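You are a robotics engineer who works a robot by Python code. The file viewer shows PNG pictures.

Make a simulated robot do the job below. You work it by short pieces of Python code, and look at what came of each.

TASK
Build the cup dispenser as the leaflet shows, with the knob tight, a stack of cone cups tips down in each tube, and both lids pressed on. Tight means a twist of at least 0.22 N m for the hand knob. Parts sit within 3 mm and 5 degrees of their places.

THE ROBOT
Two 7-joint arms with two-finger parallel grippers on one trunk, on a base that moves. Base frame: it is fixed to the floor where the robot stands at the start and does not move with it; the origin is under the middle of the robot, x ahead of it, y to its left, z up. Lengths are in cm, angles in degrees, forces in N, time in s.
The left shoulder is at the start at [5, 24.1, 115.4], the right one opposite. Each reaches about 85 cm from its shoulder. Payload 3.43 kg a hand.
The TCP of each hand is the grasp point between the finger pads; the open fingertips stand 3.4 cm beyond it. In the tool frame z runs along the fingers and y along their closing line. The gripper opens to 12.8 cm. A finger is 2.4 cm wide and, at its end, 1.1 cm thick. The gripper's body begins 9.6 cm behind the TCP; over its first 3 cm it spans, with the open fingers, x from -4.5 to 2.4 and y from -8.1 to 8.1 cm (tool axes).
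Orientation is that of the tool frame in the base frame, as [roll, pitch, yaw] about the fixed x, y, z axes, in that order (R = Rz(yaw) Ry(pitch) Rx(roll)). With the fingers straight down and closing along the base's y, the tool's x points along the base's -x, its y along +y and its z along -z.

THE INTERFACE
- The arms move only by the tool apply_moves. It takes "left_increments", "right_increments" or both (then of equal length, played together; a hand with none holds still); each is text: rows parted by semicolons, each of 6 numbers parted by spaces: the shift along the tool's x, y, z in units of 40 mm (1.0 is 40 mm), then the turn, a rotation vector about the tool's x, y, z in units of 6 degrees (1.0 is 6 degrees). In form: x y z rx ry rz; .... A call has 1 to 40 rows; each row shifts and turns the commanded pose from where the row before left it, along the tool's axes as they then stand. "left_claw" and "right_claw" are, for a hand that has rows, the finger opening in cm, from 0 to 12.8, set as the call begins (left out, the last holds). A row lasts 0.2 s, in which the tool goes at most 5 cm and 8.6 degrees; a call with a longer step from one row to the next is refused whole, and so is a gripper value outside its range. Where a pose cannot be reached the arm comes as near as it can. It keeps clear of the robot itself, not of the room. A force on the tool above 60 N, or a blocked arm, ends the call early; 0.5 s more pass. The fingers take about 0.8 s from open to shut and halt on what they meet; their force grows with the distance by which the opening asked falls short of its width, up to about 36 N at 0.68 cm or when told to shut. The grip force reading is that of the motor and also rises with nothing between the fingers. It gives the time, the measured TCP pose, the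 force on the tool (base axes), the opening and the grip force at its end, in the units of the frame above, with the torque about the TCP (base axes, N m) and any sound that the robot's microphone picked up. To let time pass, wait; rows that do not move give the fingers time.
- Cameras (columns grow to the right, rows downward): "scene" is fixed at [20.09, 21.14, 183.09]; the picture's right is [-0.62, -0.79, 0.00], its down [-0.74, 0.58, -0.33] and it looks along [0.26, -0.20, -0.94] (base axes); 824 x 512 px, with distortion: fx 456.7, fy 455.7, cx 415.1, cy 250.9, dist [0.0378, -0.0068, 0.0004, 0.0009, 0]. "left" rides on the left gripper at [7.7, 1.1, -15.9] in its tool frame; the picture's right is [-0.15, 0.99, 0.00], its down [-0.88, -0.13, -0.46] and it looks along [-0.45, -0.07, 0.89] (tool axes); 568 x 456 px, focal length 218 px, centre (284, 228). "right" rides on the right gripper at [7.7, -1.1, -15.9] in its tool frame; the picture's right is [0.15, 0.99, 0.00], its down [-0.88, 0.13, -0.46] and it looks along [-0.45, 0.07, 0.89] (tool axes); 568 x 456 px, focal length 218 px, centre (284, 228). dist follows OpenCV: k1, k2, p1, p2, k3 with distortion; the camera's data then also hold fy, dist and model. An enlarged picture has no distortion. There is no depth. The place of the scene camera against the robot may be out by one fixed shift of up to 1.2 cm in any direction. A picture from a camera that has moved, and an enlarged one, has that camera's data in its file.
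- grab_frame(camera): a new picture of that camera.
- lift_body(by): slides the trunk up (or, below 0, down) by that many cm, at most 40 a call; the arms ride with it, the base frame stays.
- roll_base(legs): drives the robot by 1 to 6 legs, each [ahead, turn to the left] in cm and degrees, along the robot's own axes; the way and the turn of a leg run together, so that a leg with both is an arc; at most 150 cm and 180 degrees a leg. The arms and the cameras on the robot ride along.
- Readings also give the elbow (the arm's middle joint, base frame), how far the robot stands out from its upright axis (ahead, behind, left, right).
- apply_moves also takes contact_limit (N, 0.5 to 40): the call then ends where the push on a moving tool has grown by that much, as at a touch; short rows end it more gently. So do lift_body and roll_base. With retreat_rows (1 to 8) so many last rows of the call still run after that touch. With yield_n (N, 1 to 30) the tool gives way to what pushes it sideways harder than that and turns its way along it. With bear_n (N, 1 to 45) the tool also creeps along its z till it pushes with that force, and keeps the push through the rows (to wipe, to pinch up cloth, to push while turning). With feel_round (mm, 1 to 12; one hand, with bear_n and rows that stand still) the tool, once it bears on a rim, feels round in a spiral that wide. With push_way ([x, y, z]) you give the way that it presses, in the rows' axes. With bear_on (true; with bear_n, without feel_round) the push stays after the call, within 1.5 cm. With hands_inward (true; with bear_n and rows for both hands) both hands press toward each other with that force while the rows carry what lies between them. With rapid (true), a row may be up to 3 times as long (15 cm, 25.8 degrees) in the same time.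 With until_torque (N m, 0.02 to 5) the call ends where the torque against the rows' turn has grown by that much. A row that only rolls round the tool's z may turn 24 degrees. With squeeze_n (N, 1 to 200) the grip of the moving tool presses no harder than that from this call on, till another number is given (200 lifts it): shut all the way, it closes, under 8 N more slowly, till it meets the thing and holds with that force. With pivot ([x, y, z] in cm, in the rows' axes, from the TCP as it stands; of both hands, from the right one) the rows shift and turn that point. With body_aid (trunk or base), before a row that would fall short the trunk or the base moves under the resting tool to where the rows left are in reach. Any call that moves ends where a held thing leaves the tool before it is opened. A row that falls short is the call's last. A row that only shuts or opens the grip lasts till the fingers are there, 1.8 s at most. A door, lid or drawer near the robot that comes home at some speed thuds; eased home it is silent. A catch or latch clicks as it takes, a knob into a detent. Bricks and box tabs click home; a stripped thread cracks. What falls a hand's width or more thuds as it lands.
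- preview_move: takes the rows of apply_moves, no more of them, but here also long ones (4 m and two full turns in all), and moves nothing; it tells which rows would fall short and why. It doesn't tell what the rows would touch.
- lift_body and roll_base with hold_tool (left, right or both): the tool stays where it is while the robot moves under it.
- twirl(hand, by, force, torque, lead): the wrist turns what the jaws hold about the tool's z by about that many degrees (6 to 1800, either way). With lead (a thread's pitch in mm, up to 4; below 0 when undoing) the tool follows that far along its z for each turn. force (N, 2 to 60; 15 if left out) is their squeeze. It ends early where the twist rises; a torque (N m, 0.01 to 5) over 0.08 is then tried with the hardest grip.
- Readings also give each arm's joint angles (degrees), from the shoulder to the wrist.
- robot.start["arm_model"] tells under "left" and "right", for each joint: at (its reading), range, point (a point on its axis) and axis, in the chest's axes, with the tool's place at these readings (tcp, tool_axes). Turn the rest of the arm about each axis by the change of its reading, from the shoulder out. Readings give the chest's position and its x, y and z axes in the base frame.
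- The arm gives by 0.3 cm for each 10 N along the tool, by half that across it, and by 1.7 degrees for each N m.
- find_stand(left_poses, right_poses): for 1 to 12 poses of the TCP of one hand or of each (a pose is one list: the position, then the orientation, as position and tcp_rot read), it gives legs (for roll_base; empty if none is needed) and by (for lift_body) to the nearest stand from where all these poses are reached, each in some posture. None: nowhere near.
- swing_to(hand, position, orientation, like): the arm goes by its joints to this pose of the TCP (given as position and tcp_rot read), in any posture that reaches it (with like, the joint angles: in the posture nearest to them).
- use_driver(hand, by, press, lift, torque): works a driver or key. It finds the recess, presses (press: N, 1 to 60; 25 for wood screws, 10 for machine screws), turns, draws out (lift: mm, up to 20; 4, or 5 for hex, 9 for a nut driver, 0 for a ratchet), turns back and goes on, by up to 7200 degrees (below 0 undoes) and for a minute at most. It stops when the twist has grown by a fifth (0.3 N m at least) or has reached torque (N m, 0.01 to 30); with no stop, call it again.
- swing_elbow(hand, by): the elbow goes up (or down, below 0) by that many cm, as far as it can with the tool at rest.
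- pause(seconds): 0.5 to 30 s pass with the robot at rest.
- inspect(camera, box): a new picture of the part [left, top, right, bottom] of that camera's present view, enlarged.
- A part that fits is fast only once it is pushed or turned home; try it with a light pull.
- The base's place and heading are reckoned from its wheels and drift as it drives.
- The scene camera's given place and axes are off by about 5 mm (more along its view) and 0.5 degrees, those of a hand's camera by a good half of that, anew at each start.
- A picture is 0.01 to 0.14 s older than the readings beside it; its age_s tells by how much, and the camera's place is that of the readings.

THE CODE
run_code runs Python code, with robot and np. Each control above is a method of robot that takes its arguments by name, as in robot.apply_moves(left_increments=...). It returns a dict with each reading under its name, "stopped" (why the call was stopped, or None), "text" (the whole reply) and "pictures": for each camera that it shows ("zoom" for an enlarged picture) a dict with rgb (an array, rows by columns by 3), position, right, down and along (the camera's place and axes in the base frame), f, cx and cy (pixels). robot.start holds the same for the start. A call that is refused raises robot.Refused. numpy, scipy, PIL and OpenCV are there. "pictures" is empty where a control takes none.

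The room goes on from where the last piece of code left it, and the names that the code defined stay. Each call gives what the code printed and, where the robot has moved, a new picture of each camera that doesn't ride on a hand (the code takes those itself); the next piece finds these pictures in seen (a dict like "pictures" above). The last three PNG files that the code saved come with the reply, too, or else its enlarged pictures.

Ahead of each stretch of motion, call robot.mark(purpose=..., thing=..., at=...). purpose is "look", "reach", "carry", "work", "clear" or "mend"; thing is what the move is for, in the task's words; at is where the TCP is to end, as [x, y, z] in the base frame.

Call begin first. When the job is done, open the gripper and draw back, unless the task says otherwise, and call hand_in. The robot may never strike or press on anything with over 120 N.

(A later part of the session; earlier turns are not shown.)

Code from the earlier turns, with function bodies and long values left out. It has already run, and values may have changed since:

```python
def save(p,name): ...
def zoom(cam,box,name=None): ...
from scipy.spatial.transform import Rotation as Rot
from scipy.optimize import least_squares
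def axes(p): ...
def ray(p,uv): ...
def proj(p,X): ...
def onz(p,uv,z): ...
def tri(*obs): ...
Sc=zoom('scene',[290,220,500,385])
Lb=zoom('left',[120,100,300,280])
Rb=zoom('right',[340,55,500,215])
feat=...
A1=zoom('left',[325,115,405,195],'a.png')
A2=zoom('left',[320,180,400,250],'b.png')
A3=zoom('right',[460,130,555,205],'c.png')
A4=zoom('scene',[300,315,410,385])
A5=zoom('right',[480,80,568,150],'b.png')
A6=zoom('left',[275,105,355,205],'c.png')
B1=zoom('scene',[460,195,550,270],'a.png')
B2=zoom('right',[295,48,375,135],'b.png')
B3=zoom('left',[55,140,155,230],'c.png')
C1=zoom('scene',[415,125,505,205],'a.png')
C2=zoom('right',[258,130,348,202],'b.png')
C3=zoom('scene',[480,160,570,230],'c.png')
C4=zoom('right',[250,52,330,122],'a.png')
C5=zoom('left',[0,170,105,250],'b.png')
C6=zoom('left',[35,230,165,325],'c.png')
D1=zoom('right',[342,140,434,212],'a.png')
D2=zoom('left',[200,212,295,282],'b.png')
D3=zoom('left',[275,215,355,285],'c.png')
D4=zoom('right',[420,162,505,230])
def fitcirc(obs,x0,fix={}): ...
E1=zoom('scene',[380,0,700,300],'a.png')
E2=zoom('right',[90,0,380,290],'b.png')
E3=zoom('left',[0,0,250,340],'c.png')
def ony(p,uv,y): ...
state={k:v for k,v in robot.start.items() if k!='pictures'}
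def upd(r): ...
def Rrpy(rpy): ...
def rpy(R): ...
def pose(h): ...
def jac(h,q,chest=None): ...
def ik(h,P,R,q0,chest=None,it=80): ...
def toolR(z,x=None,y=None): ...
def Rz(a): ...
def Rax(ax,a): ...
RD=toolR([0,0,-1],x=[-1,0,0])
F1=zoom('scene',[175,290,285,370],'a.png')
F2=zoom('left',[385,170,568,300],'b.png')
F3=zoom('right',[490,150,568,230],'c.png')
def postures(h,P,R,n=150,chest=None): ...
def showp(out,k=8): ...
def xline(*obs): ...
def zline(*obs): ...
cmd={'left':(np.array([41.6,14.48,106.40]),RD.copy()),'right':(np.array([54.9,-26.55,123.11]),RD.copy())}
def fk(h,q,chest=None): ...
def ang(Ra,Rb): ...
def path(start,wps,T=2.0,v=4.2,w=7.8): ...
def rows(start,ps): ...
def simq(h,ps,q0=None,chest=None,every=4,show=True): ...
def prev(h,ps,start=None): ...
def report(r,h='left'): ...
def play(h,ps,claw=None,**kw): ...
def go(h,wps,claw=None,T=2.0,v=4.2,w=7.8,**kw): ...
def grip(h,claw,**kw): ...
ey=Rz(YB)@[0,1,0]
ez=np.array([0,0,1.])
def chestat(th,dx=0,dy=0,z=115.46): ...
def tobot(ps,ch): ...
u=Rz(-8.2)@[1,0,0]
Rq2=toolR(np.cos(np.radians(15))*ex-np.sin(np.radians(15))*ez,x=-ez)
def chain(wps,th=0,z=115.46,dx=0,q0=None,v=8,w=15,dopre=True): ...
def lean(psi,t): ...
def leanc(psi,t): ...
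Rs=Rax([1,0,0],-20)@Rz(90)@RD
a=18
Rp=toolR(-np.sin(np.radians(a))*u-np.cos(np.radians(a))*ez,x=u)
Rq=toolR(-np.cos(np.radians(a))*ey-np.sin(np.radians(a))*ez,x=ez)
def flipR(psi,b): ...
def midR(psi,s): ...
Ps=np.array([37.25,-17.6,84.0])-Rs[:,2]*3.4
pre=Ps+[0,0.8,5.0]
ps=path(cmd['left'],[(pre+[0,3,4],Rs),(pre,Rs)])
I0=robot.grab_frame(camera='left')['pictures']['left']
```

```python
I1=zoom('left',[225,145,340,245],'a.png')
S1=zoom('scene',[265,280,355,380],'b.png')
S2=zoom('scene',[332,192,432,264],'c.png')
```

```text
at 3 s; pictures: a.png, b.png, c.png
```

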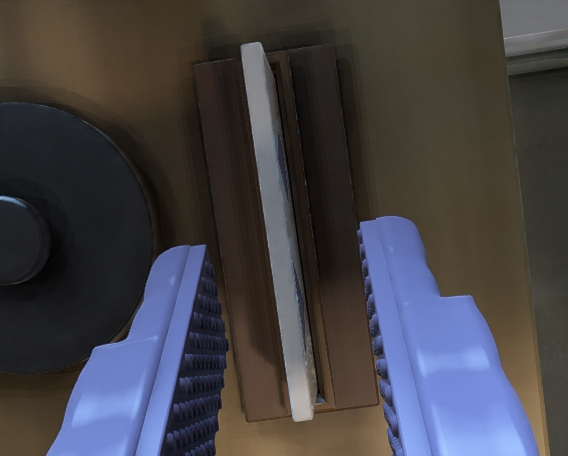

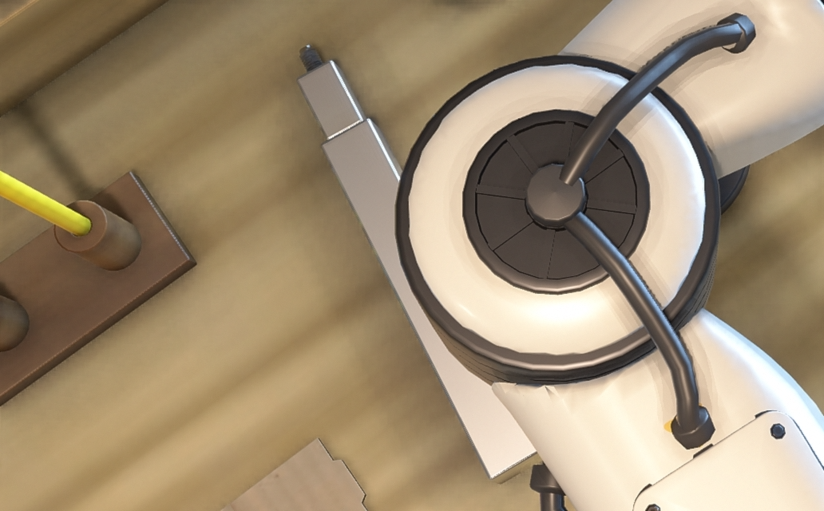

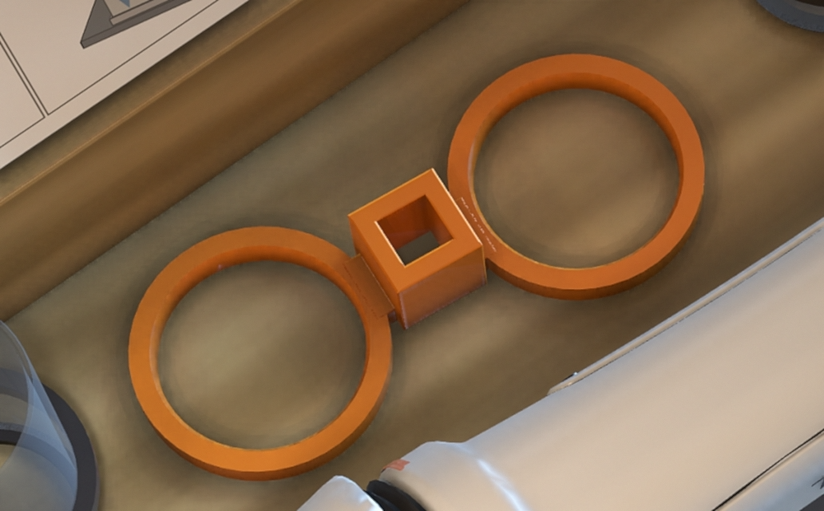

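```python
def tag(p,cam,view,tcp=None):
    p['cam']=cam;p['view']=view
    if tcp is not None:p['tcp']=tcp
    return p
tL0=(np.array(robot.start['left_position']),Rrpy(robot.start['left_tcp_rot']))
tR0=(np.array(robot.start['right_position']),Rrpy(robot.start['right_tcp_rot']))
for p in(Sc,A4,B1,C1,C3,F1,S1,S2,E1):tag(p,'scene','s')
for p in(Lb,A1,A2,A6,B3,C5,C6,D2,D3,F2,E3):tag(p,'left','l0',tL0)
for p in(Rb,A3,A5,B2,C2,C4,D1,D4,F3,E2):tag(p,'right','r0',tR0)
tag(I1,'left','l1',pose('left'))
for p in(Lb,I1,Rb):
    t,R=p['tcp'];print(R.T@(np.array(p['position'])-t),(axes(p)@R).ravel())
t,R=I1['tcp']
for y in(1.495,-1.495):print(proj(I1,t+R@[1.2,y,3.4]))
for uv in[(241,44),(261,42),(293,421),(313,420)]:print(onz(I1,uv,86.15))
```

```text
[  7.75    1.002 -15.922] [-0.147  0.989 -0.003 -0.88  -0.132 -0.456 -0.452 -0.065  0.89 ]
[  7.66    1.155 -15.895] [-0.146  0.989  0.001 -0.88  -0.13  -0.456 -0.451 -0.068  0.89 ]
[  7.64   -1.002 -15.852] [ 0.146  0.989  0.001 -0.88   0.131 -0.456 -0.451  0.066  0.89 ]
[355.025 222.162]
[209.643 242.716]
[ 37.746 -22.369  86.15 ]
[ 37.286 -22.345  86.15 ]
[ 37.774 -13.548  86.15 ]
[ 37.296 -13.51   86.15 ]
at 3 s; pictures: none, as the robot has not moved
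```

```python
MNT={'left':(np.array([7.74,1.10,-15.88]),None),'right':(np.array([7.74,-1.10,-15.88]),None)}
for h,p in(('left',Lb),('right',Rb)):
    u_,s_,vt=np.linalg.svd(np.array([[-0.1465*(1 if h=='left' else -1),0.989,0],[-0.880,-0.131*(1 if h=='left' else -1),-0.456],[-0.451,-0.0668*(1 if h=='left' else -1),0.890]]));MNT[h]=(MNT[h][0],u_@vt)
def tcp_of(p):
    t,M=MNT[p['cam']];R=axes(p).T@M;return np.array(p['position'])-R@t,R
CAL={c:np.zeros(6) for c in('scene','left','right')}
def corr(p,cal=None):
    c=(CAL if cal is None else cal)[p['cam']];M=axes(p)
    q={k:p[k] for k in('f','cx','cy','cam') }
    q['position']=np.array(p['position'])+c[:3]@M
    M2=Rot.from_rotvec(np.radians(c[3:])).as_matrix().T@M
    q['right'],q['down'],q['along']=M2
    if 'rgb' in p:q['rgb']=p['rgb']
    return q
OBS={}
def add(name,*obs): OBS.setdefault(name,[]).extend(obs)
for k,v in feat.items(): add(k,(Sc,v[0]),(Lb,v[1]),(Rb,v[2]))
add('FL',(Lb,(441,232)),(Rb,(352,238)))
add('knob',(A6,(318,116)),(A4,(477,246)),(A5,(216,130)))
add('lidL',(A6,(223,353)),(A3,(90,41)),(Sc,(298,267)))
add('lidR',(B1,(256,136)),(B2,(232,326)),(B3,(345,349)))
add('sgNR',(B1,(497,212)),(B2,(202,74)),(B3,(75,183)),(I1,(261,42)))
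add('sgFR',(B1,(488,204)),(B2,(199,87)),(B3,(82,196)),(I1,(241,44)))
add('sgNL',(B1,(298,365)),(B2,(434,117)),(B3,(328,143)),(I1,(313,420)))
add('sgFL',(B1,(288,355)),(B2,(431,131)),(B3,(333,157)),(I1,(293,421)))
add('hoNL',(B1,(289,467)),(B2,(423,93)),(B3,(421,61)),(I1,(378,404)))
add('hoFL',(B1,(218,382)),(B2,(393,206)),(B3,(464,170)),(I1,(247,421)))
add('wtip',(C1,(573,42)),(C6,(79,364)))
for n,a_,b_,c_ in[('hNR',(289,196),(152,212),(484,246)),('hNL',(359,217),(243,210),(399,292)),('hFL',(322,292),(255,289),(348,215)),('hFR',(252,272),(164,291),(434,169)),
  ('iNR',(296,217),(173,229),(454,238)),('iNL',(337,229),(226,228),(405,266)),('iFL',(316,273),(233,273),(376,222)),('iFR',(275,261),(181,275),(425,195))]: add(n,(D1,a_),(D2,b_),(S2,c_))
add('pfR',(A1,(289,66)),(A4,(268,386)));add('pfL',(A1,(367,64)),(A4,(197,428)))
add('psR',(A3,(172,289)),(S1,(369,119)));add('psL',(A3,(219,302)),(S1,(322,144)))
add('pnR',(A2,(233,327)),(A3,(124,358)),(S1,(331,60)));add('pnL',(A2,(287,326)),(S1,(298,79)))
add('straw2',(F1,(153,247)),(F2,(451,344)))
LEVEL=[['FR','NR','NL','FL'],['sFR','sNR','sNL','sFL'],['tFR','tNR','tNL','tFL'],['sgNR','sgFR','sgNL','sgFL'],['hoNL','hoFL'],['lidL','lidR'],['hNR','hNL','hFL','hFR','iNR','iNL','iFL','iFR'],['pfR','pfL','psR','psL'],['pnR','pnL']]
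TOOLOBS=[(I1,(283.5,233.5),np.array([1.2,0,3.4]),0.05)]
PT={}
def BA(show=True):
    names=list(OBS);X0=np.array([PT[n] if n in PT else tri(*OBS[n])[0] for n in names]);cams=list(CAL)
    pics={id(p):p for n in names for p,_ in OBS[n]};pics.update({id(o[0]):o[0] for o in TOOLOBS})
    base={i:(np.array(p['position'],float),axes(p)) for i,p in pics.items()}
    def res(v,det=False):
        cal={c:v[6*i:6*i+6] for i,c in enumerate(cams)};X=dict(zip(names,v[18:].reshape(-1,3)));o=[];lab=[]
        RC={c:Rot.from_rotvec(np.radians(cal[c][3:])).as_matrix().T for c in cams}
        cc={i:(base[i][0]+cal[p['cam']][:3]@base[i][1],RC[p['cam']]@base[i][1]) for i,p in pics.items()}
        def e(p,uv,P):
            t,M=cc[id(p)];c=M@(P-t);return np.array([c[0]-(uv[0]-p['cx'])/p['f']*c[2],c[1]-(uv[1]-p['cy'])/p['f']*c[2]]),c[2]/p['f']
        for n in names:
            for p,uv in OBS[n]:
                d,s=e(p,uv,X[n]);o+=list(d/np.hypot(0.04,1.2*s));lab.append((n,p['view'],d))
        for p,uv,Pt,sg in TOOLOBS:
            t,R=tcp_of(p);d,s=e(p,uv,t+R@Pt);o+=list(d/sg);lab.append(('tool',p['view'],d))
        for g in LEVEL:
            z=np.array([X[n][2] for n in g]);o+=list((z-z.mean())/0.03)
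        o+=list(cal['scene'][:3]/[0.7,0.7,1.0])+list(cal['scene'][3:]/0.4)
        for c in('left','right'):o+=list(cal[c][:3]/[0.2,0.2,0.3])+list(cal[c][3:]/0.25)
        return lab if det else np.array(o)
    s=least_squares(res,np.r_[np.concatenate([CAL[c] for c in cams]),X0.ravel()],loss='soft_l1')
    for i,c in enumerate(cams):CAL[c]=s.x[6*i:6*i+6]
    PT.update(zip(names,s.x[18:].reshape(-1,3)))
    if show:
        print('rms',np.sqrt(np.mean(s.fun**2)));print(CAL)
        print([(n,v,np.round(d,2)) for n,v,d in res(s.x,True) if np.linalg.norm(d)>0.12])
BA()
for n in PT:print(n,PT[n])
```

```text
rms 0.4338880282596234
{'scene': array([-0.145,  0.19 ,  0.167,  0.174,  0.161, -0.286]), 'left': array([ 0.053,  0.045, -0.094, -0.113, -0.049, -0.025]), 'right': array([-0.099,  0.063,  0.622, -0.149, -0.036, -0.168])}
[('NL', 'l0', array([-0.12,  0.01])), ('tFR', 'r0', array([-0.01, -0.13])), ('hoFL', 'l0', array([ 0.14, -0.03]))]
FR [49.369 -8.289 81.247]
NR [ 35.841 -10.18   81.242]
NL [32.975  9.354 81.244]
sFR [46.168 -0.627 85.501]
sNR [42.664 -1.073 85.495]
sNL [42.143  2.49  85.501]
sFL [45.667  3.045 85.504]
tFR [36.847 -5.144 82.53 ]
tNR [35.543 -5.35  82.527]
tNL [34.098  4.589 82.533]
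tFL [35.395  4.758 82.533]
FL [46.557 11.412 81.249]
knob [36.907 21.654 82.932]
lidL [45.074 17.22  83.136]
lidR [ 45.056 -18.867  83.138]
sgNR [ 37.297 -22.334  85.923]
sgFR [ 37.726 -22.345  85.924]
sgNL [ 37.292 -13.388  85.926]
sgFL [ 37.749 -13.404  85.932]
hoNL [ 35.568 -12.681  80.741]
hoFL [ 39.492 -12.744  80.751]
wtip [ 56.94  -27.63   95.741]
hNR [55.685 -0.057 83.539]
hNL [56.083  3.114 83.535]
hFL [59.339  2.798 83.542]
hFR [58.932 -0.45  83.548]
iNR [56.48   0.53  83.543]
iNL [56.696  2.391 83.541]
iFL [58.568  2.207 83.545]
iFR [58.353  0.34  83.547]
pfR [37.434 28.876 82.418]
pfL [37.721 31.158 82.416]
psR [53.694 26.742 82.41 ]
psL [53.941 29.024 82.422]
pnR [56.948 26.609 82.209]
pnL [57.157 28.288 82.212]
straw2 [ 56.104  44.192 100.253]
at 3 s; pictures: none, as the robot has not moved
```

```python
Ps=np.array([37.52,-17.88,83.8])-Rs[:,2]*3.4
robot.mark(purpose='reach',thing='sign',at=list(map(float,Ps)))
r=go('left',[(Ps,Rs)],v=2.5,T=1.5)
r=grip('left',0.0)
def shot(cam,box,view,name=None):
    p=tag(zoom(cam,box,name),cam,view);return p
I2=shot('left',[225,130,345,270],'l2','a.png')
print(tcp_of(I2)[0])
S3=shot('scene',[400,245,490,325],'s','b.png')
```

```text
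t 4.6 stopped: None | pos [ 37.34 -16.75  86.84] dev [-0.18  -0.033 -0.155] 0.16 deg F [0.7, 0.9, 0.4] T [0.0, 0.02, 0.0] gap 2.99 grip 0.0
  q [88.1, -2.3, -99.6, 88.1, -91.8, 60.5, 0.6] elbow [36.09, 21.0, 113.83] chest [-0.1, 0.07, 115.33]
   left joints allow a turn about the tool's z of : [170.0, -170.0]
t 5.4 stopped: None | pos [ 37.6  -16.72  86.93] dev [ 0.08  -0.003 -0.065] 0.16 deg F [1.2, -0.1, 0.0] T [0.01, 0.01, 0.0] gap 0.39 grip 35.6
  q [88.2, -2.2, -99.5, 88.2, -91.7, 60.6, 0.6] elbow [36.09, 21.0, 113.83] chest [-0.1, 0.07, 115.33]
   left_mean force : [0.17, -0.17, 0.12]
   right_mean force : [-0.22, 0.07, 0.26]
   left joints allow a turn about the tool's z of : [170.0, -170.0]
[ 37.384 -16.616  87.101]
at 5 s; pictures: scene, a.png, b.png
```

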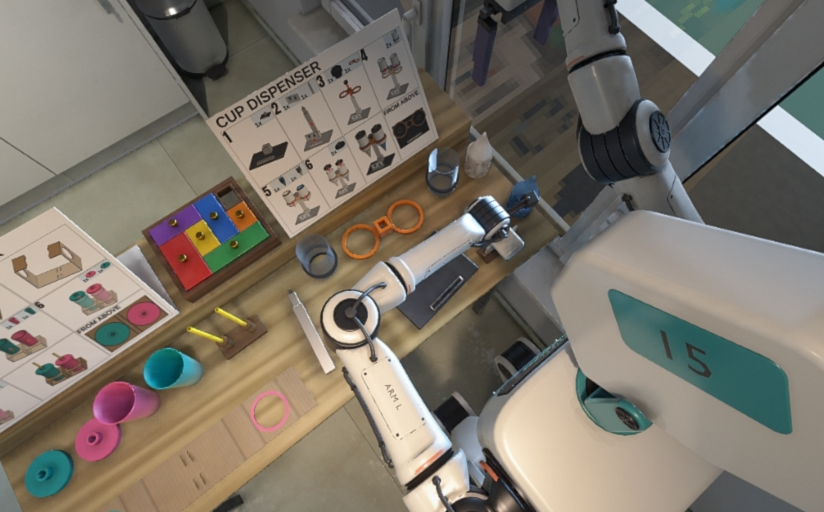

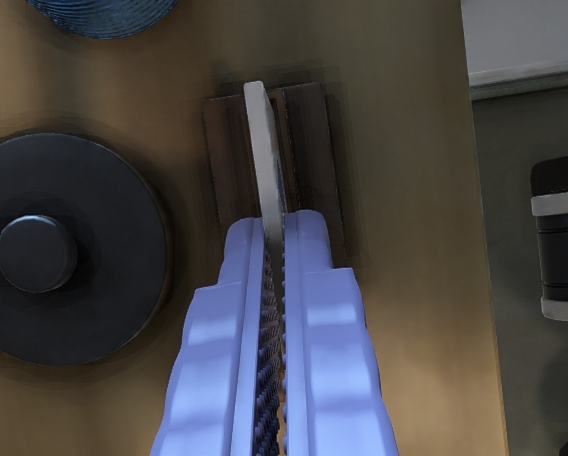

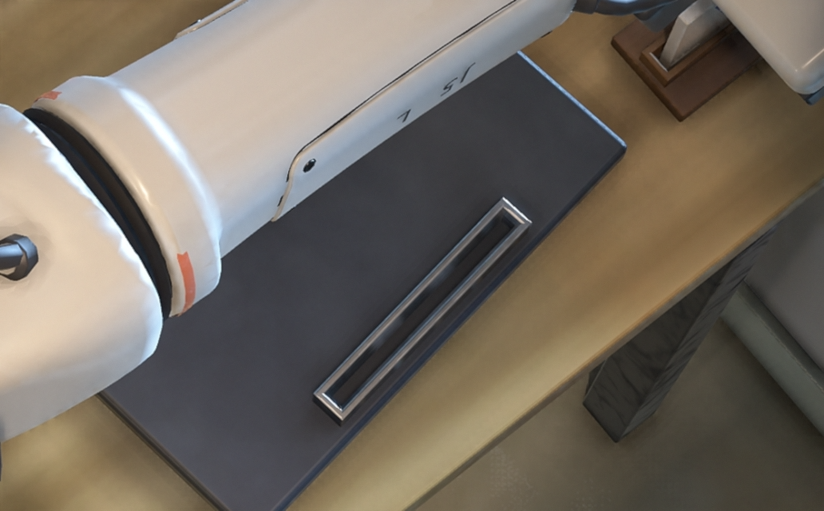

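```python
YB=8.25;ex=Rz(YB)@[1,0,0];ey=Rz(YB)@[0,1,0]
slot=np.mean([PT[k] for k in('tFR','tNR','tNL','tFL')],0);print(slot)
sign_b=np.array([37.52,-17.87,80.75]);off_t=Rs.T@(sign_b-Ps)
Rs2=Rz(YB)@Rs
Ptgt=np.array([slot[0],slot[1],81.25])-Rs2@off_t
robot.mark(purpose='carry',thing='sign',at=list(map(float,Ptgt)))
r=go('left',[(Ps+[0,0,4.0],Rs,2.0),(Ptgt+[0,0,4.0],Rs2),(Ptgt+[0,0,2.0],Rs2,2.0)],T=1.5)
I3=shot('left',[225,130,345,250],'l3','a.png')
S4=shot('scene',[405,250,485,325],'s','b.png')
R4=shot('right',[385,50,465,110],'r0','c.png')
print(tcp_of(I3)[0],cmd['left'][0],tcp_of(R4)[0])
```

```text
[35.471 -0.287 82.53 ]
t 7.7 stopped: None | pos [35.35  1.07 89.31] dev [ 0.045  0.216 -0.185] 0.16 deg F [-0.4, -0.2, -0.9] T [0.01, -0.03, -0.02] gap 0.39 grip 36.0
  q [93.2, 31.4, -101.0, 121.7, -95.7, 60.9, 9.4] elbow [32.41, 38.34, 116.69] chest [-0.04, 0.09, 115.39]
   left joints allow a turn about the tool's z of : [180.0, -160.0]
[35.277  1.191 89.432] [35.305  0.854 89.495] [ 54.908 -26.56  123.08 ]
at 8 s; pictures: scene, a.png, b.png, c.png
```

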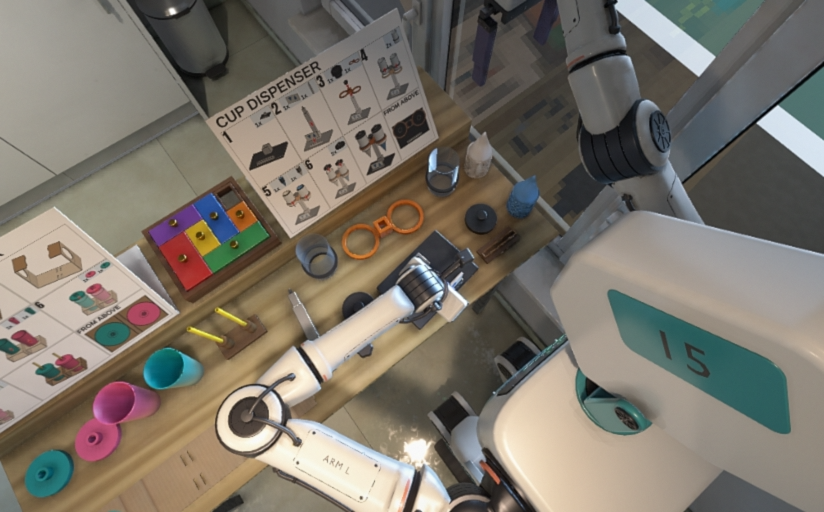

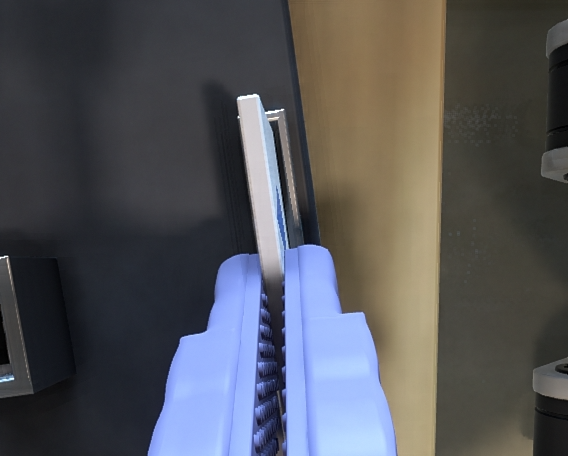

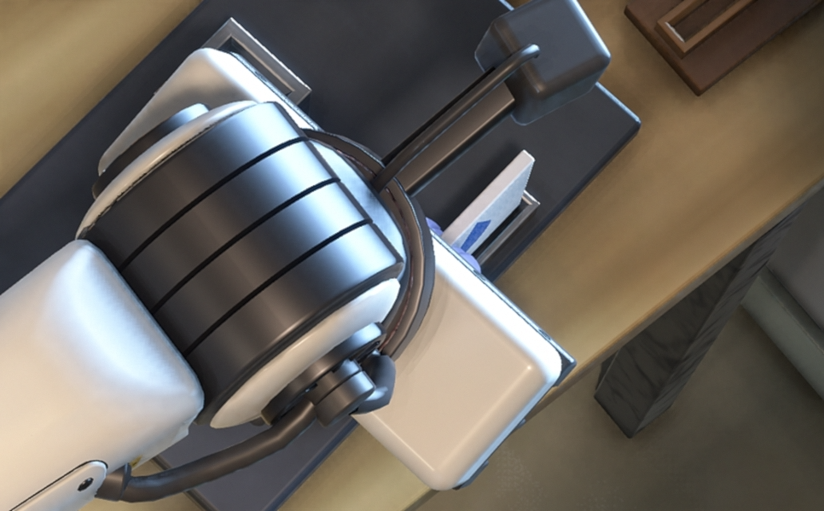

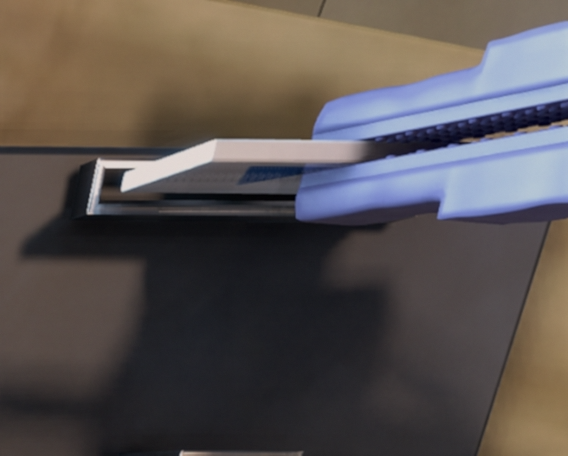

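```python
def T3(*obs): return tri(*[(corr(p),uv) for p,uv in obs])
def inb(X,o): d=np.array(X)-o;return np.array([d@ex,d@ey,X[2]])
for n,o in [('top near',[(I3,(257,94)),(S4,(534,158)),(R4,(217,140))]),('top far',[(I3,(238,97)),(S4,(525,150)),(R4,(213,162))]),('bot near',[(I3,(274,133)),(S4,(521,201)),(R4,(125,172))]),('slot NR',[(I3,(284,109)),(S4,(540,203)),(R4,(98,159))]),('slot FR',[(I3,(238,116)),(R4,(87,214))])]:
    X,e=T3(*o);print(n,inb(X,slot),e, 'SR',inb(T3(*o[1:])[0],slot) if len(o)>2 else '')
print(inb(PT['tNR'],slot),inb(PT['tFR'],slot))
for uv in[(503,197),(532,223),(340,421),(314,394),(505,209),(520,222),(340,408),(326,394)]:print(inb(onz(corr(S3),uv,82.53),slot))
```

```text
top near [-0.197 -4.261 88.311] [0.07, 0.06, 0.01] SR [-0.186 -4.304 88.375]
top far [ 0.231 -4.252 88.31 ] [0.06, 0.08, 0.05] SR [ 0.243 -4.289 88.367]
bot near [-0.259 -4.257 83.288] [0.16, 0.14, 0.03] SR [-0.231 -4.353 83.423]
slot NR [-0.655 -4.886 82.679] [0.07, 0.07, 0.02] SR [-0.649 -4.93  82.746]
slot FR [ 0.689 -4.839 82.557] [0.01, 0.01] SR 
[-0.655 -5.022 82.527] [ 0.665 -5.004 82.53 ]
[ 0.725 -4.977 82.53 ]
[-0.669 -4.977 82.53 ]
[-0.622  5.016 82.53 ]
[ 0.688  4.947 82.53 ]
[ 0.374 -4.694 82.53 ]
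[-0.335 -4.707 82.53 ]
[-0.307  4.679 82.53 ]
[ 0.385  4.656 82.53 ]
at 8 s; pictures: none, as the robot has not moved
```

```python
p0=cmd['left'][0].copy();p1=p0-0.08*ey
robot.mark(purpose='carry',thing='sign',at=list(map(float,p1-[0,0,2.0])))
r=go('left',[(p1-[0,0,0.4],None,0.45),(p1-[0,0,2.4],None,0.4)],T=1,contact_limit=7)
print('went',p0-pose('left')[0])
R5=shot('right',[385,50,465,110],'r0','c.png')
```

```text
t 9.7 stopped: stopped in row 7 (left hand): the force on the tool changed by as much as was asked; the commanded pose now lies on the row's line, as far along as the tool got | pos [35.28  0.87 87.61] dev [-0.037  0.095  0.515] 0.16 deg F [-0.5, 1.2, 0.9] T [0.02, -0.02, 0.04] gap 0.39 grip 35.9
  q [91.1, 30.7, -102.3, 121.0, -98.6, 59.8, 9.8] elbow [32.68, 38.39, 115.7] chest [-0.05, 0.09, 115.38]
   left joints allow a turn about the tool's z of : [180.0, -160.0]
   stopped in row 7 (left hand) : the force on the tool changed by as much as was asked; the commanded pose now lies on the row's line, as far along as the tool got
went [ 0.025 -0.016  1.885]
at 10 s; pictures: scene, c.png
```

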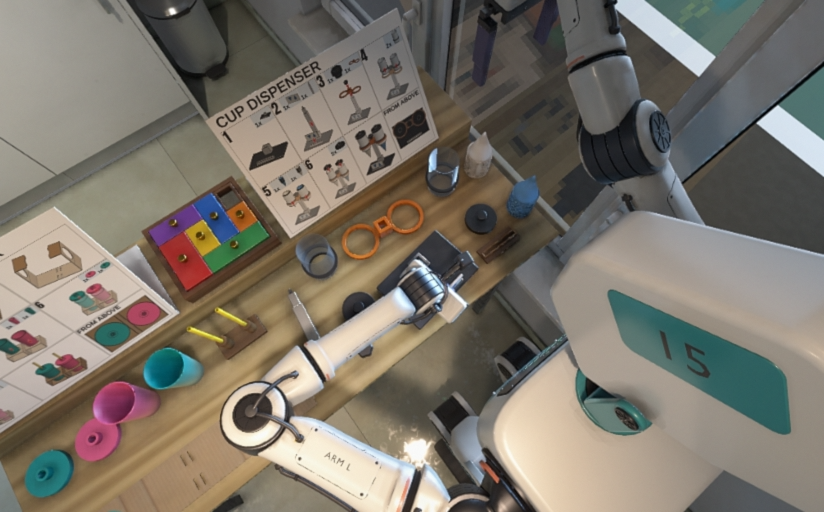

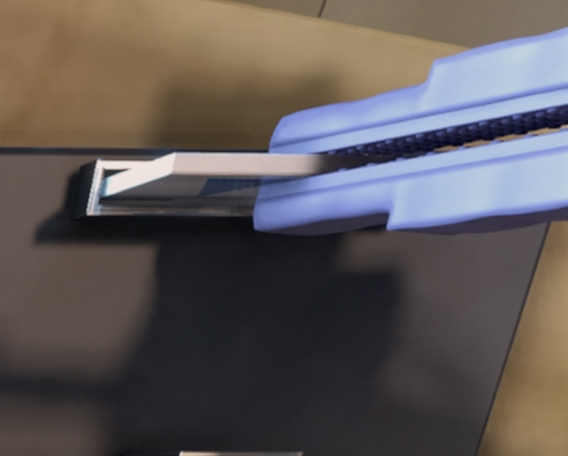

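```python
cmd['left']=(np.array([p1[0],p1[1],87.65]),Rs2)
def play(h,ps,claw=None,**kw):
    assert len(ps)<=40,len(ps)
    st=cmd[h];a={h+'_increments':rows(st,ps)}
    if claw is not None:a[h+'_claw']=claw
    r=upd(robot.apply_moves(**a,**kw));cmd[h]=(ps[-1][0].copy(),ps[-1][1].copy());report(r,h)
    if r['stopped']:
        pm,Rm=pose(h);pm=pm+[0,0,0.08];best=None;pp=[st]+list(ps)
        for (a0,Ra),(a1,Rb_) in zip(pp[:-1],pp[1:]):
            for s in np.linspace(0,1,21):
                q=a0+(a1-a0)*s;Rq_=Ra@Rot.from_rotvec(Rot.from_matrix(Ra.T@Rb_).as_rotvec()*s).as_matrix()
                d=np.linalg.norm(q-pm)+0.2*ang(Rq_,Rm)
                if best is None or d<best[0]:best=(d,q,Rq_)
        cmd[h]=(best[1],best[2]) if best[0]<0.6 else pose(h)
        print('  cmd now',cmd[h][0],'fit %.2f'%best[0])
    elif any(k in kw for k in('bear_n','yield_n')): cmd[h]=(pose(h)[0]+[0,0,0.08],cmd[h][1] if ang(cmd[h][1],pose(h)[1])<0.6 else pose(h)[1])
    return r
robot.mark(purpose='work',thing='sign',at=list(map(float,cmd['left'][0])))
p0=cmd['left'][0].copy()
r=go('left',[(p0-[0,0,0.8],None,0.2)],T=1,contact_limit=14)
R5=shot('right',[385,50,465,110],'r0','c.png')
S5=shot('scene',[405,250,485,325],'s','b.png')
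I5=shot('left',[225,130,345,250],'l5','a.png')
```

```text
t 11.3 stopped: stopped in row 5 (left hand): the force on the tool changed by as much as was asked; the commanded pose now lies on the row's line, as far along as the tool got | pos [35.27  0.86 87.62] dev [-0.047  0.085  0.77 ] 0.16 deg F [1.1, 1.1, 0.5] T [0.05, -0.04, 0.07] gap 0.39 grip 35.7
  q [90.9, 30.7, -102.2, 121.0, -98.7, 60.0, 10.0] elbow [32.52, 38.47, 115.46] chest [-0.06, 0.1, 115.37]
   left joints allow a turn about the tool's z of : [180.0, -160.0]
   stopped in row 5 (left hand) : the force on the tool changed by as much as was asked; the commanded pose now lies on the row's line, as far along as the tool got
  cmd now [35.317  0.775 87.65 ] fit 0.14
at 11 s; pictures: scene, c.png, b.png, a.png
```

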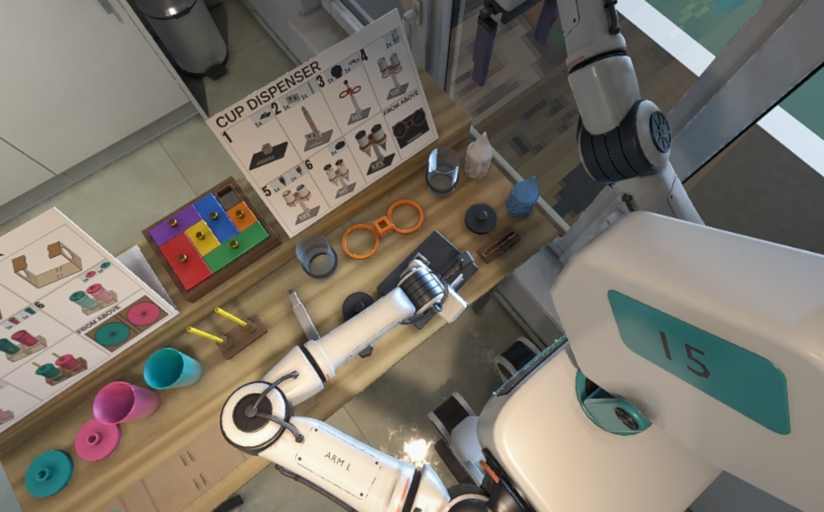

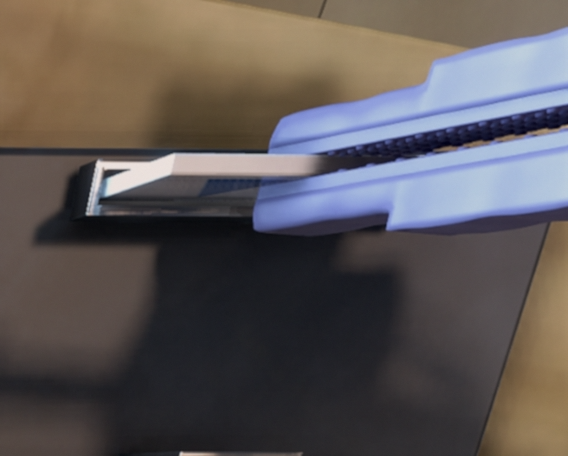

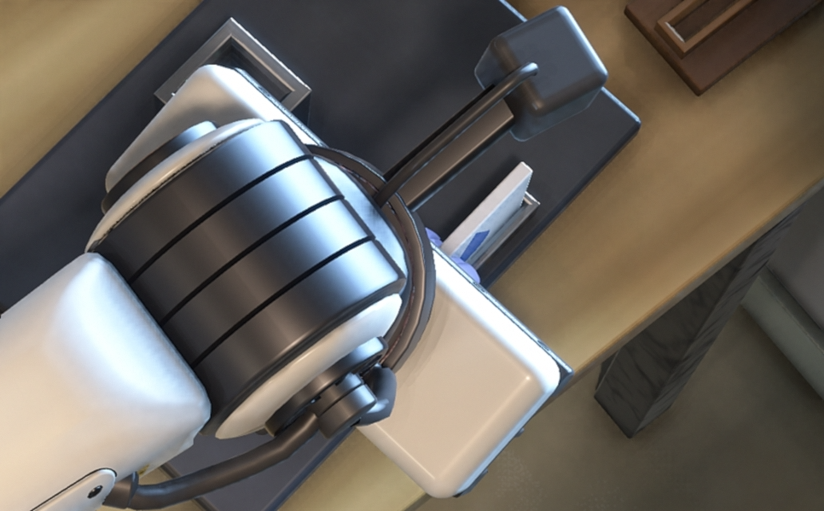

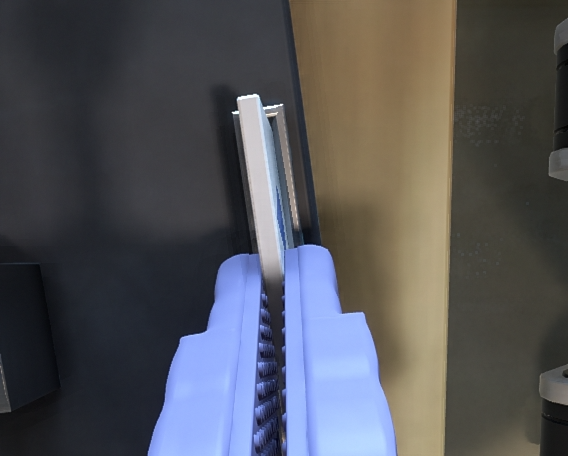

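```python
for n,o in [('top near',[(I5,(257,94)),(S5,(532,170)),(R5,(175,153))]),('top far',[(I5,(238,97)),(S5,(523,162)),(R5,(170,175))]),('slot NR',[(I5,(283,104)),(S5,(540,203)),(R5,(98,159))]),('slot FR',[(I5,(233,112)),(R5,(87,214))])]:
    X,e=T3(*o);print(n,inb(X,slot),e, 'SR',inb(T3(*o[1:])[0],slot) if len(o)>2 else '')
print(onz(corr(S5),(640,122),81.25),PT['NR'])
a=18
u=(PT['psR']+PT['psL']-PT['pfR']-PT['pfL'])/2;print(np.linalg.norm(u));u[2]=0;u/=np.linalg.norm(u);print(np.degrees(np.arctan2(u[1],u[0])))
S6=shot('scene',[270,283,360,378],'s','a.png')
```

```text
top near [-0.194 -4.492 86.607] [0.01, 0.01, 0.01] SR [-0.198 -4.487 86.6  ]
top far [ 0.243 -4.493 86.56 ] [0.01, 0.04, 0.05] SR [ 0.245 -4.485 86.548]
slot NR [-0.659 -4.928 82.77 ] [0.01, 0.02, 0.01] SR [-0.663 -4.928 82.769]
slot FR [ 0.692 -4.921 82.769] [0.0, 0.0] SR 
[ 35.851 -10.222  81.25 ] [ 35.841 -10.18   81.242]
16.379637430565563
-7.485220456807468
at 11 s; pictures: a.png
```

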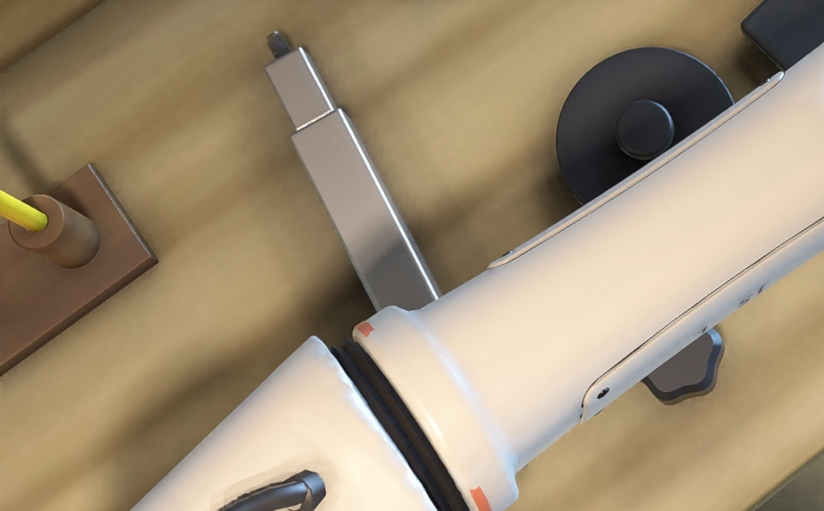

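```python
foot=(PT['pfR']+PT['pfL'])/2
Rp=toolR(-np.sin(np.radians(a))*u-np.cos(np.radians(a))*ez,x=u)
tipz=80.8+1.2*np.sin(np.radians(a))
tip=foot+u*10.2;tip[2]=tipz
Pp=tip-Rp[:,2]*3.4
p0=cmd['left'][0].copy()
robot.mark(purpose='clear',thing='sign',at=list(map(float,p0+[0,0,4])))
r=grip('left',4.5)
robot.mark(purpose='reach',thing='post',at=list(map(float,Pp)))
ps=path(cmd['left'],[(p0+[0,0.5,6],None,3),(Pp+[0,0,9],Rp),(Pp+[0,0,4.5],Rp,3)])
print(prev('left',ps))
r=play('left',ps)
I6=tag(robot.grab_frame(camera='left')['pictures']['left'],'left','l6');save(I6,'a.png')
I7=shot('left',[215,140,355,300],'l6','b.png')
print(tcp_of(I7)[0])
```

```text
t 12.3 stopped: None | pos [35.26  0.7  87.65] dev [-0.057 -0.075  0.   ] 0.21 deg F [-0.4, 0.0, 0.0] T [0.02, -0.01, 0.0] gap 4.51 grip 0.0
  q [90.9, 30.3, -102.2, 121.0, -99.1, 60.1, 10.6] elbow [32.67, 38.23, 115.18] chest [-0.04, 0.09, 115.39]
   left_mean force : [0.16, 1.01, 0.65]
   right_mean force : [0.09, 0.07, -0.04]
   left joints allow a turn about the tool's z of : [180.0, -160.0]
every row is in reach
t 16.2 stopped: None | pos [48.87 28.52 88.63] dev [ 0.138 -0.031 -0.274] 0.33 deg F [0.1, -0.1, 0.2] T [0.0, -0.02, 0.02] gap 4.51 grip 0.0
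  q [96.8, 38.3, -109.5, 73.0, -72.5, 93.5, 24.6] elbow [30.26, 41.77, 117.52] chest [-0.05, 0.02, 115.19]
   left joints allow a turn about the tool's z of : [190.0, -150.0]
[48.797 28.446 88.723]
at 16 s; pictures: scene, a.png, b.png
```

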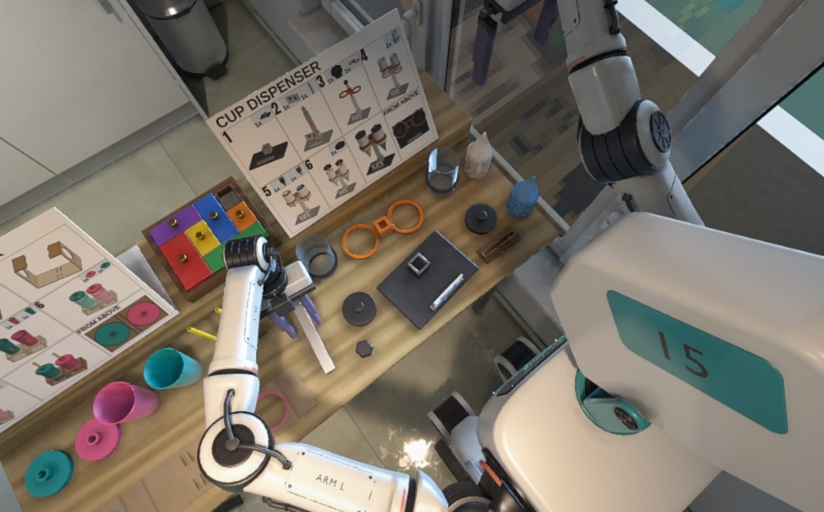

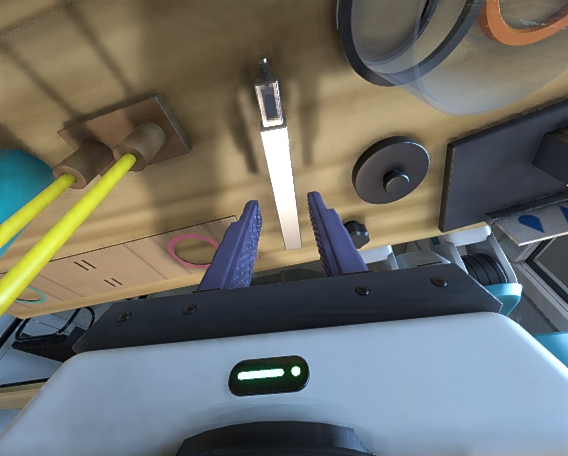

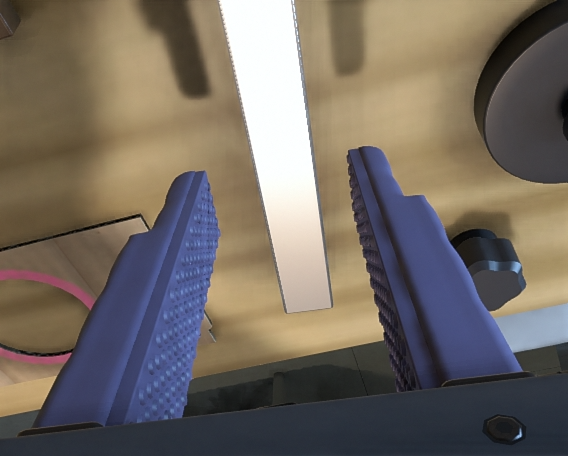

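```python
I8=shot('left',[225,50,320,140],'l6','a.png')
I9=shot('left',[340,130,460,255],'l6','b.png')
S7=shot('scene',[395,235,465,295],'s','c.png')
```

```text
at 16 s; pictures: a.png, b.png, c.png
```

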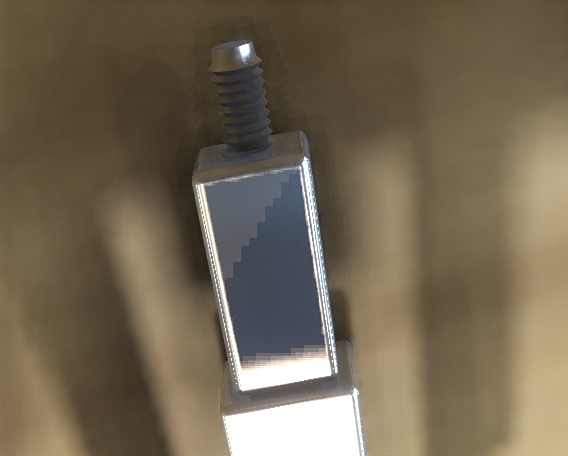

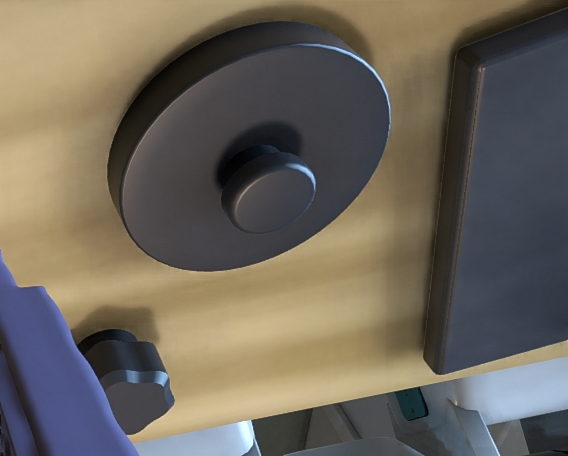

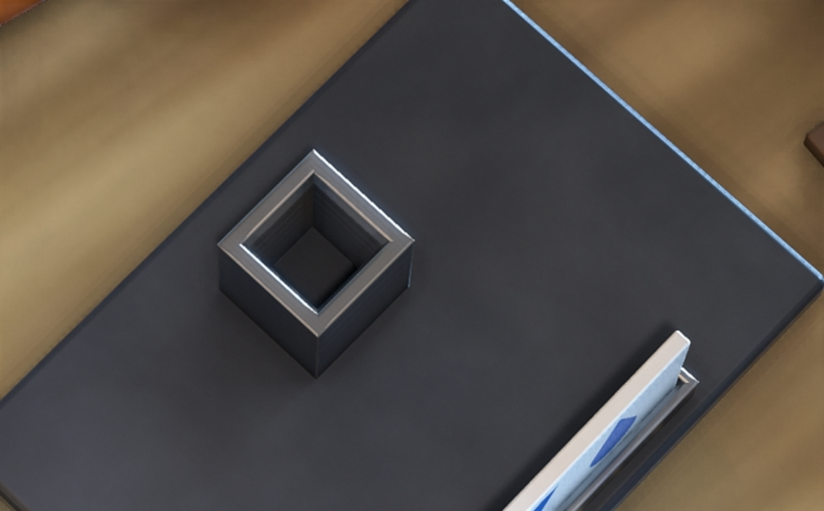

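```python
VIEW={}
def corr(p):
    c=CAL[p['cam']]+VIEW.get(p['view'],np.zeros(6));M=axes(p)
    q={k:p[k] for k in('f','cx','cy','cam','view')}
    q['position']=np.array(p['position'])+c[:3]@M
    q['right'],q['down'],q['along']=Rot.from_rotvec(np.radians(c[3:])).as_matrix().T@M
    if 'rgb' in p:q['rgb']=p['rgb']
    return q
def BA(show=True):
    names=list(OBS);X0=np.array([PT[n] if n in PT else tri(*OBS[n])[0] for n in names]);cams=list(CAL)
    pics={id(p):p for n in names for p,_ in OBS[n]}
    views=sorted({p['view'] for p in pics.values() if p['cam']!='scene'});nv=len(views)
    pics.update({id(o[0]):o[0] for o in TOOLOBS})
    vb={p['view']:(np.array(p['position'],float),axes(p),p['cam']) for p in pics.values()}
    def res(v,det=False):
        cal={c:v[6*i:6*i+6] for i,c in enumerate(cams)};vw={w:v[18+6*i:24+6*i] for i,w in enumerate(views)}
        X=dict(zip(names,v[18+6*nv:].reshape(-1,3)));o=[];lab=[]
        def mk(w,c):
            t,M,_=vb[w];return t+c[:3]@M,Rot.from_rotvec(np.radians(c[3:])).as_matrix().T@M
        cc={w:mk(w,cal[vb[w][2]]+vw.get(w,0)) for w in vb}
        def e(p,uv,P,tm):
            t,M=tm;c=M@(P-t);return np.array([c[0]-(uv[0]-p['cx'])/p['f']*c[2],c[1]-(uv[1]-p['cy'])/p['f']*c[2]]),c[2]/p['f']
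        for n in names:
            for p,uv in OBS[n]:
                d,s=e(p,uv,X[n],cc[p['view']]);o+=list(d/np.hypot(0.035,1.0*s));lab.append((n,p['view'],d))
        for p,uv,Pt,sg in TOOLOBS:
            t,R=tcp_of(p);d,s=e(p,uv,t+R@Pt,mk(p['view'],cal[p['cam']]));o+=list(d/sg);lab.append(('tool',p['view'],d))
        for g in LEVEL:
            z=np.array([X[n][2] for n in g]);o+=list((z-z.mean())/0.03)
        o+=list(cal['scene'][:3]/[0.7,0.7,1.0])+list(cal['scene'][3:]/0.4)
        for c in('left','right'):o+=list(cal[c][:3]/[0.2,0.2,0.3])+list(cal[c][3:]/0.25)
        for w in views:o+=list(vw[w][:3]/0.08)+list(vw[w][3:]/0.1)
        return lab if det else np.array(o)
    s=least_squares(res,np.r_[np.concatenate([CAL[c] for c in cams]),np.concatenate([VIEW.get(w,np.zeros(6)) for w in views]),X0.ravel()],loss='soft_l1',max_nfev=12)
    for i,c in enumerate(cams):CAL[c]=s.x[6*i:6*i+6]
    for i,w in enumerate(views):VIEW[w]=s.x[18+6*i:24+6*i]
    PT.update(zip(names,s.x[18+6*nv:].reshape(-1,3)))
    if show:
        print('rms',np.sqrt(np.mean(s.fun**2)));print(CAL)
        print([(n,v,np.round(d,2)) for n,v,d in res(s.x,True) if np.linalg.norm(d)>0.12])
add('pfR',(I7,(332,308)));add('pfL',(I7,(286,314)))
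add('psR',(I8,(358,389)));add('psL',(I8,(222,413)))
add('pnR',(I8,(308,163)));add('pnL',(I8,(194,181)))
add('lidL',(I9,(275,199)));add('FL',(I9,(483,64)));add('NL',(I9,(441,374)))
add('sFR',(S7,(314,150)));add('sNR',(S7,(414,239)));add('sNL',(S7,(318,336)));add('sFL',(S7,(218,244)))
add('tNR',(I5,(283,104)),(S5,(540,203)),(R5,(98,159)),(I3,(284,109)));add('tFR',(I5,(233,112)),(R5,(87,214)),(I3,(238,116)))
add('sg2N',(I5,(257,94)),(S5,(532,170)),(R5,(175,153)));add('sg2F',(I5,(238,97)),(S5,(523,162)),(R5,(170,175)))
TOOLOBS.append((I7,(277.5,161),np.array([1.2,0,3.4]),0.05))
import time;t0=time.time();BA();print(time.time()-t0)
for n in('pfR','pfL','psR','psL','pnR','pnL','FL','NL','sFR','sNR','sNL','sFL','tNR','lidL','knob','hNR','hFL'):print(n,PT[n])
print('table',T3((I9,(455,50)),(S7,(0,0))) if 0 else '', VIEW)
def onxy(p,uv,xy):
    o,d=ray(corr(p),uv);s=(np.array(xy[:2])-o[:2])@d[:2]/(d[:2]@d[:2]);return o+s*d
print('base bottom',onxy(I9,(455,51),PT['FL']),onxy(I9,(423,358),PT['NL']))
print('stud tip',T3((I8,(232,46)),(S6,(275,34)),(A2,(248,353))))
```

```text
rms 0.5919907876486629
{'scene': array([-0.149,  0.164,  0.219,  0.165,  0.166, -0.247]), 'left': array([ 0.036,  0.023, -0.052, -0.121, -0.096,  0.028]), 'right': array([-0.038,  0.078,  0.56 , -0.112, -0.088, -0.144])}
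[('NL', 'l0', array([-0.17,  0.02])), ('tFR', 's', array([-0.09, -0.09])), ('tFR', 'r0', array([ 0.08, -0.11])), ('tNR', 'r0', array([ 0.17, -0.03])), ('FL', 'r0', array([-0.17, -0.03])), ('hoFL', 'l0', array([ 0.14, -0.03])), ('sg2F', 'r0', array([-0.18, -0.01]))]
3.11509108543396
pfR [37.467 28.872 82.435]
pfL [37.753 31.143 82.435]
psR [53.69  26.699 82.432]
psL [53.956 28.993 82.442]
pnR [56.944 26.571 82.236]
pnL [57.181 28.261 82.233]
FL [46.586 11.284 81.32 ]
NL [32.993  9.317 81.306]
sFR [46.206 -0.591 85.526]
sNR [42.673 -1.089 85.52 ]
sNL [42.142  2.521 85.524]
sFL [45.706  3.052 85.532]
tNR [35.536 -5.271 82.652]
lidL [45.101 17.235 83.108]
knob [36.927 21.642 82.964]
hNR [55.68  -0.064 83.561]
hFL [59.332  2.784 83.565]
table  {'l0': array([ 0.029,  0.032, -0.023, -0.002,  0.012, -0.012]), 'l1': array([ 0.039,  0.021, -0.015, -0.018,  0.028,  0.002]), 'l3': array([-0.   , -0.077, -0.019,  0.042,  0.   ,  0.   ]), 'l5': array([ 0.009, -0.   , -0.002, -0.007,  0.017,  0.005]), 'l6': array([-0.097,  0.091,  0.096, -0.068, -0.094,  0.018]), 'r0': array([ 0.001,  0.014,  0.012, -0.007, -0.022, -0.013])}
base bottom [46.498 11.371 80.255] [32.924  9.434 80.309]
stud tip (array([58.433, 27.225, 81.47 ]), [0.02, 0.05, 0.03])
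at 16 s; pictures: none, as the robot has not moved
```

```python
foot=(PT['pfR']+PT['pfL'])/2
tip=foot+u*10.2;tip[2]=tipz+0.05
Pp=tip-Rp[:,2]*3.4
robot.mark(purpose='reach',thing='post',at=list(map(float,Pp)))
r=go('left',[(Pp,Rp)],v=2.0,T=1.5)
r=grip('left',0.0)
I10=shot('left',[205,60,365,300],'l10','a.png')
tp=tcp_of(I10);print(tp[0],pose('left')[0],Pp)
print(Rot.from_matrix(Rp.T@tp[1]).as_rotvec(degrees=True),Rot.from_matrix(Rp.T@pose('left')[1]).as_rotvec(degrees=True))
Pgr=(tp[0]+pose('left')[0])/2;Rgr=Rot.from_matrix([tp[1],pose('left')[1]]).mean().as_matrix()
I11=shot('left',[245,215,345,295],'l10','b.png')
I12=shot('left',[215,50,315,150],'l10','c.png')
```

```text
t 17.5 stopped: None | pos [48.84 28.37 84.23] dev [ 0.075 -0.172 -0.224] 0.33 deg F [-0.3, 0.2, 0.0] T [-0.03, -0.02, 0.03] gap 4.51 grip 0.0
  q [92.0, 37.1, -110.2, 71.2, -74.4, 89.1, 24.0] elbow [30.71, 41.5, 115.1] chest [-0.04, 0.02, 115.19]
   left joints allow a turn about the tool's z of : [190.0, -150.0]
t 18.5 stopped: None | pos [48.82 28.39 84.26] dev [ 0.055 -0.152 -0.194] 0.26 deg F [-1.2, -0.3, 0.2] T [-0.06, -0.1, -0.02] gap 2.35 grip 36.1
  q [92.1, 37.2, -110.2, 71.4, -74.4, 89.0, 24.0] elbow [30.99, 41.24, 115.44] chest [-0.05, 0.02, 115.19]
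   left_mean force : [-0.21, 0.3, 0.01]
   right_mean force : [-0.08, 0.18, 0.02]
   left joints allow a turn about the tool's z of : [190.0, -150.0]
[48.721 28.436 84.387] [48.82 28.39 84.26] [48.765 28.542 84.454]
[-0.142 -0.095 -0.05 ] [-0.226 -0.1   -0.081]
at 19 s; pictures: scene, a.png, b.png, c.png
```

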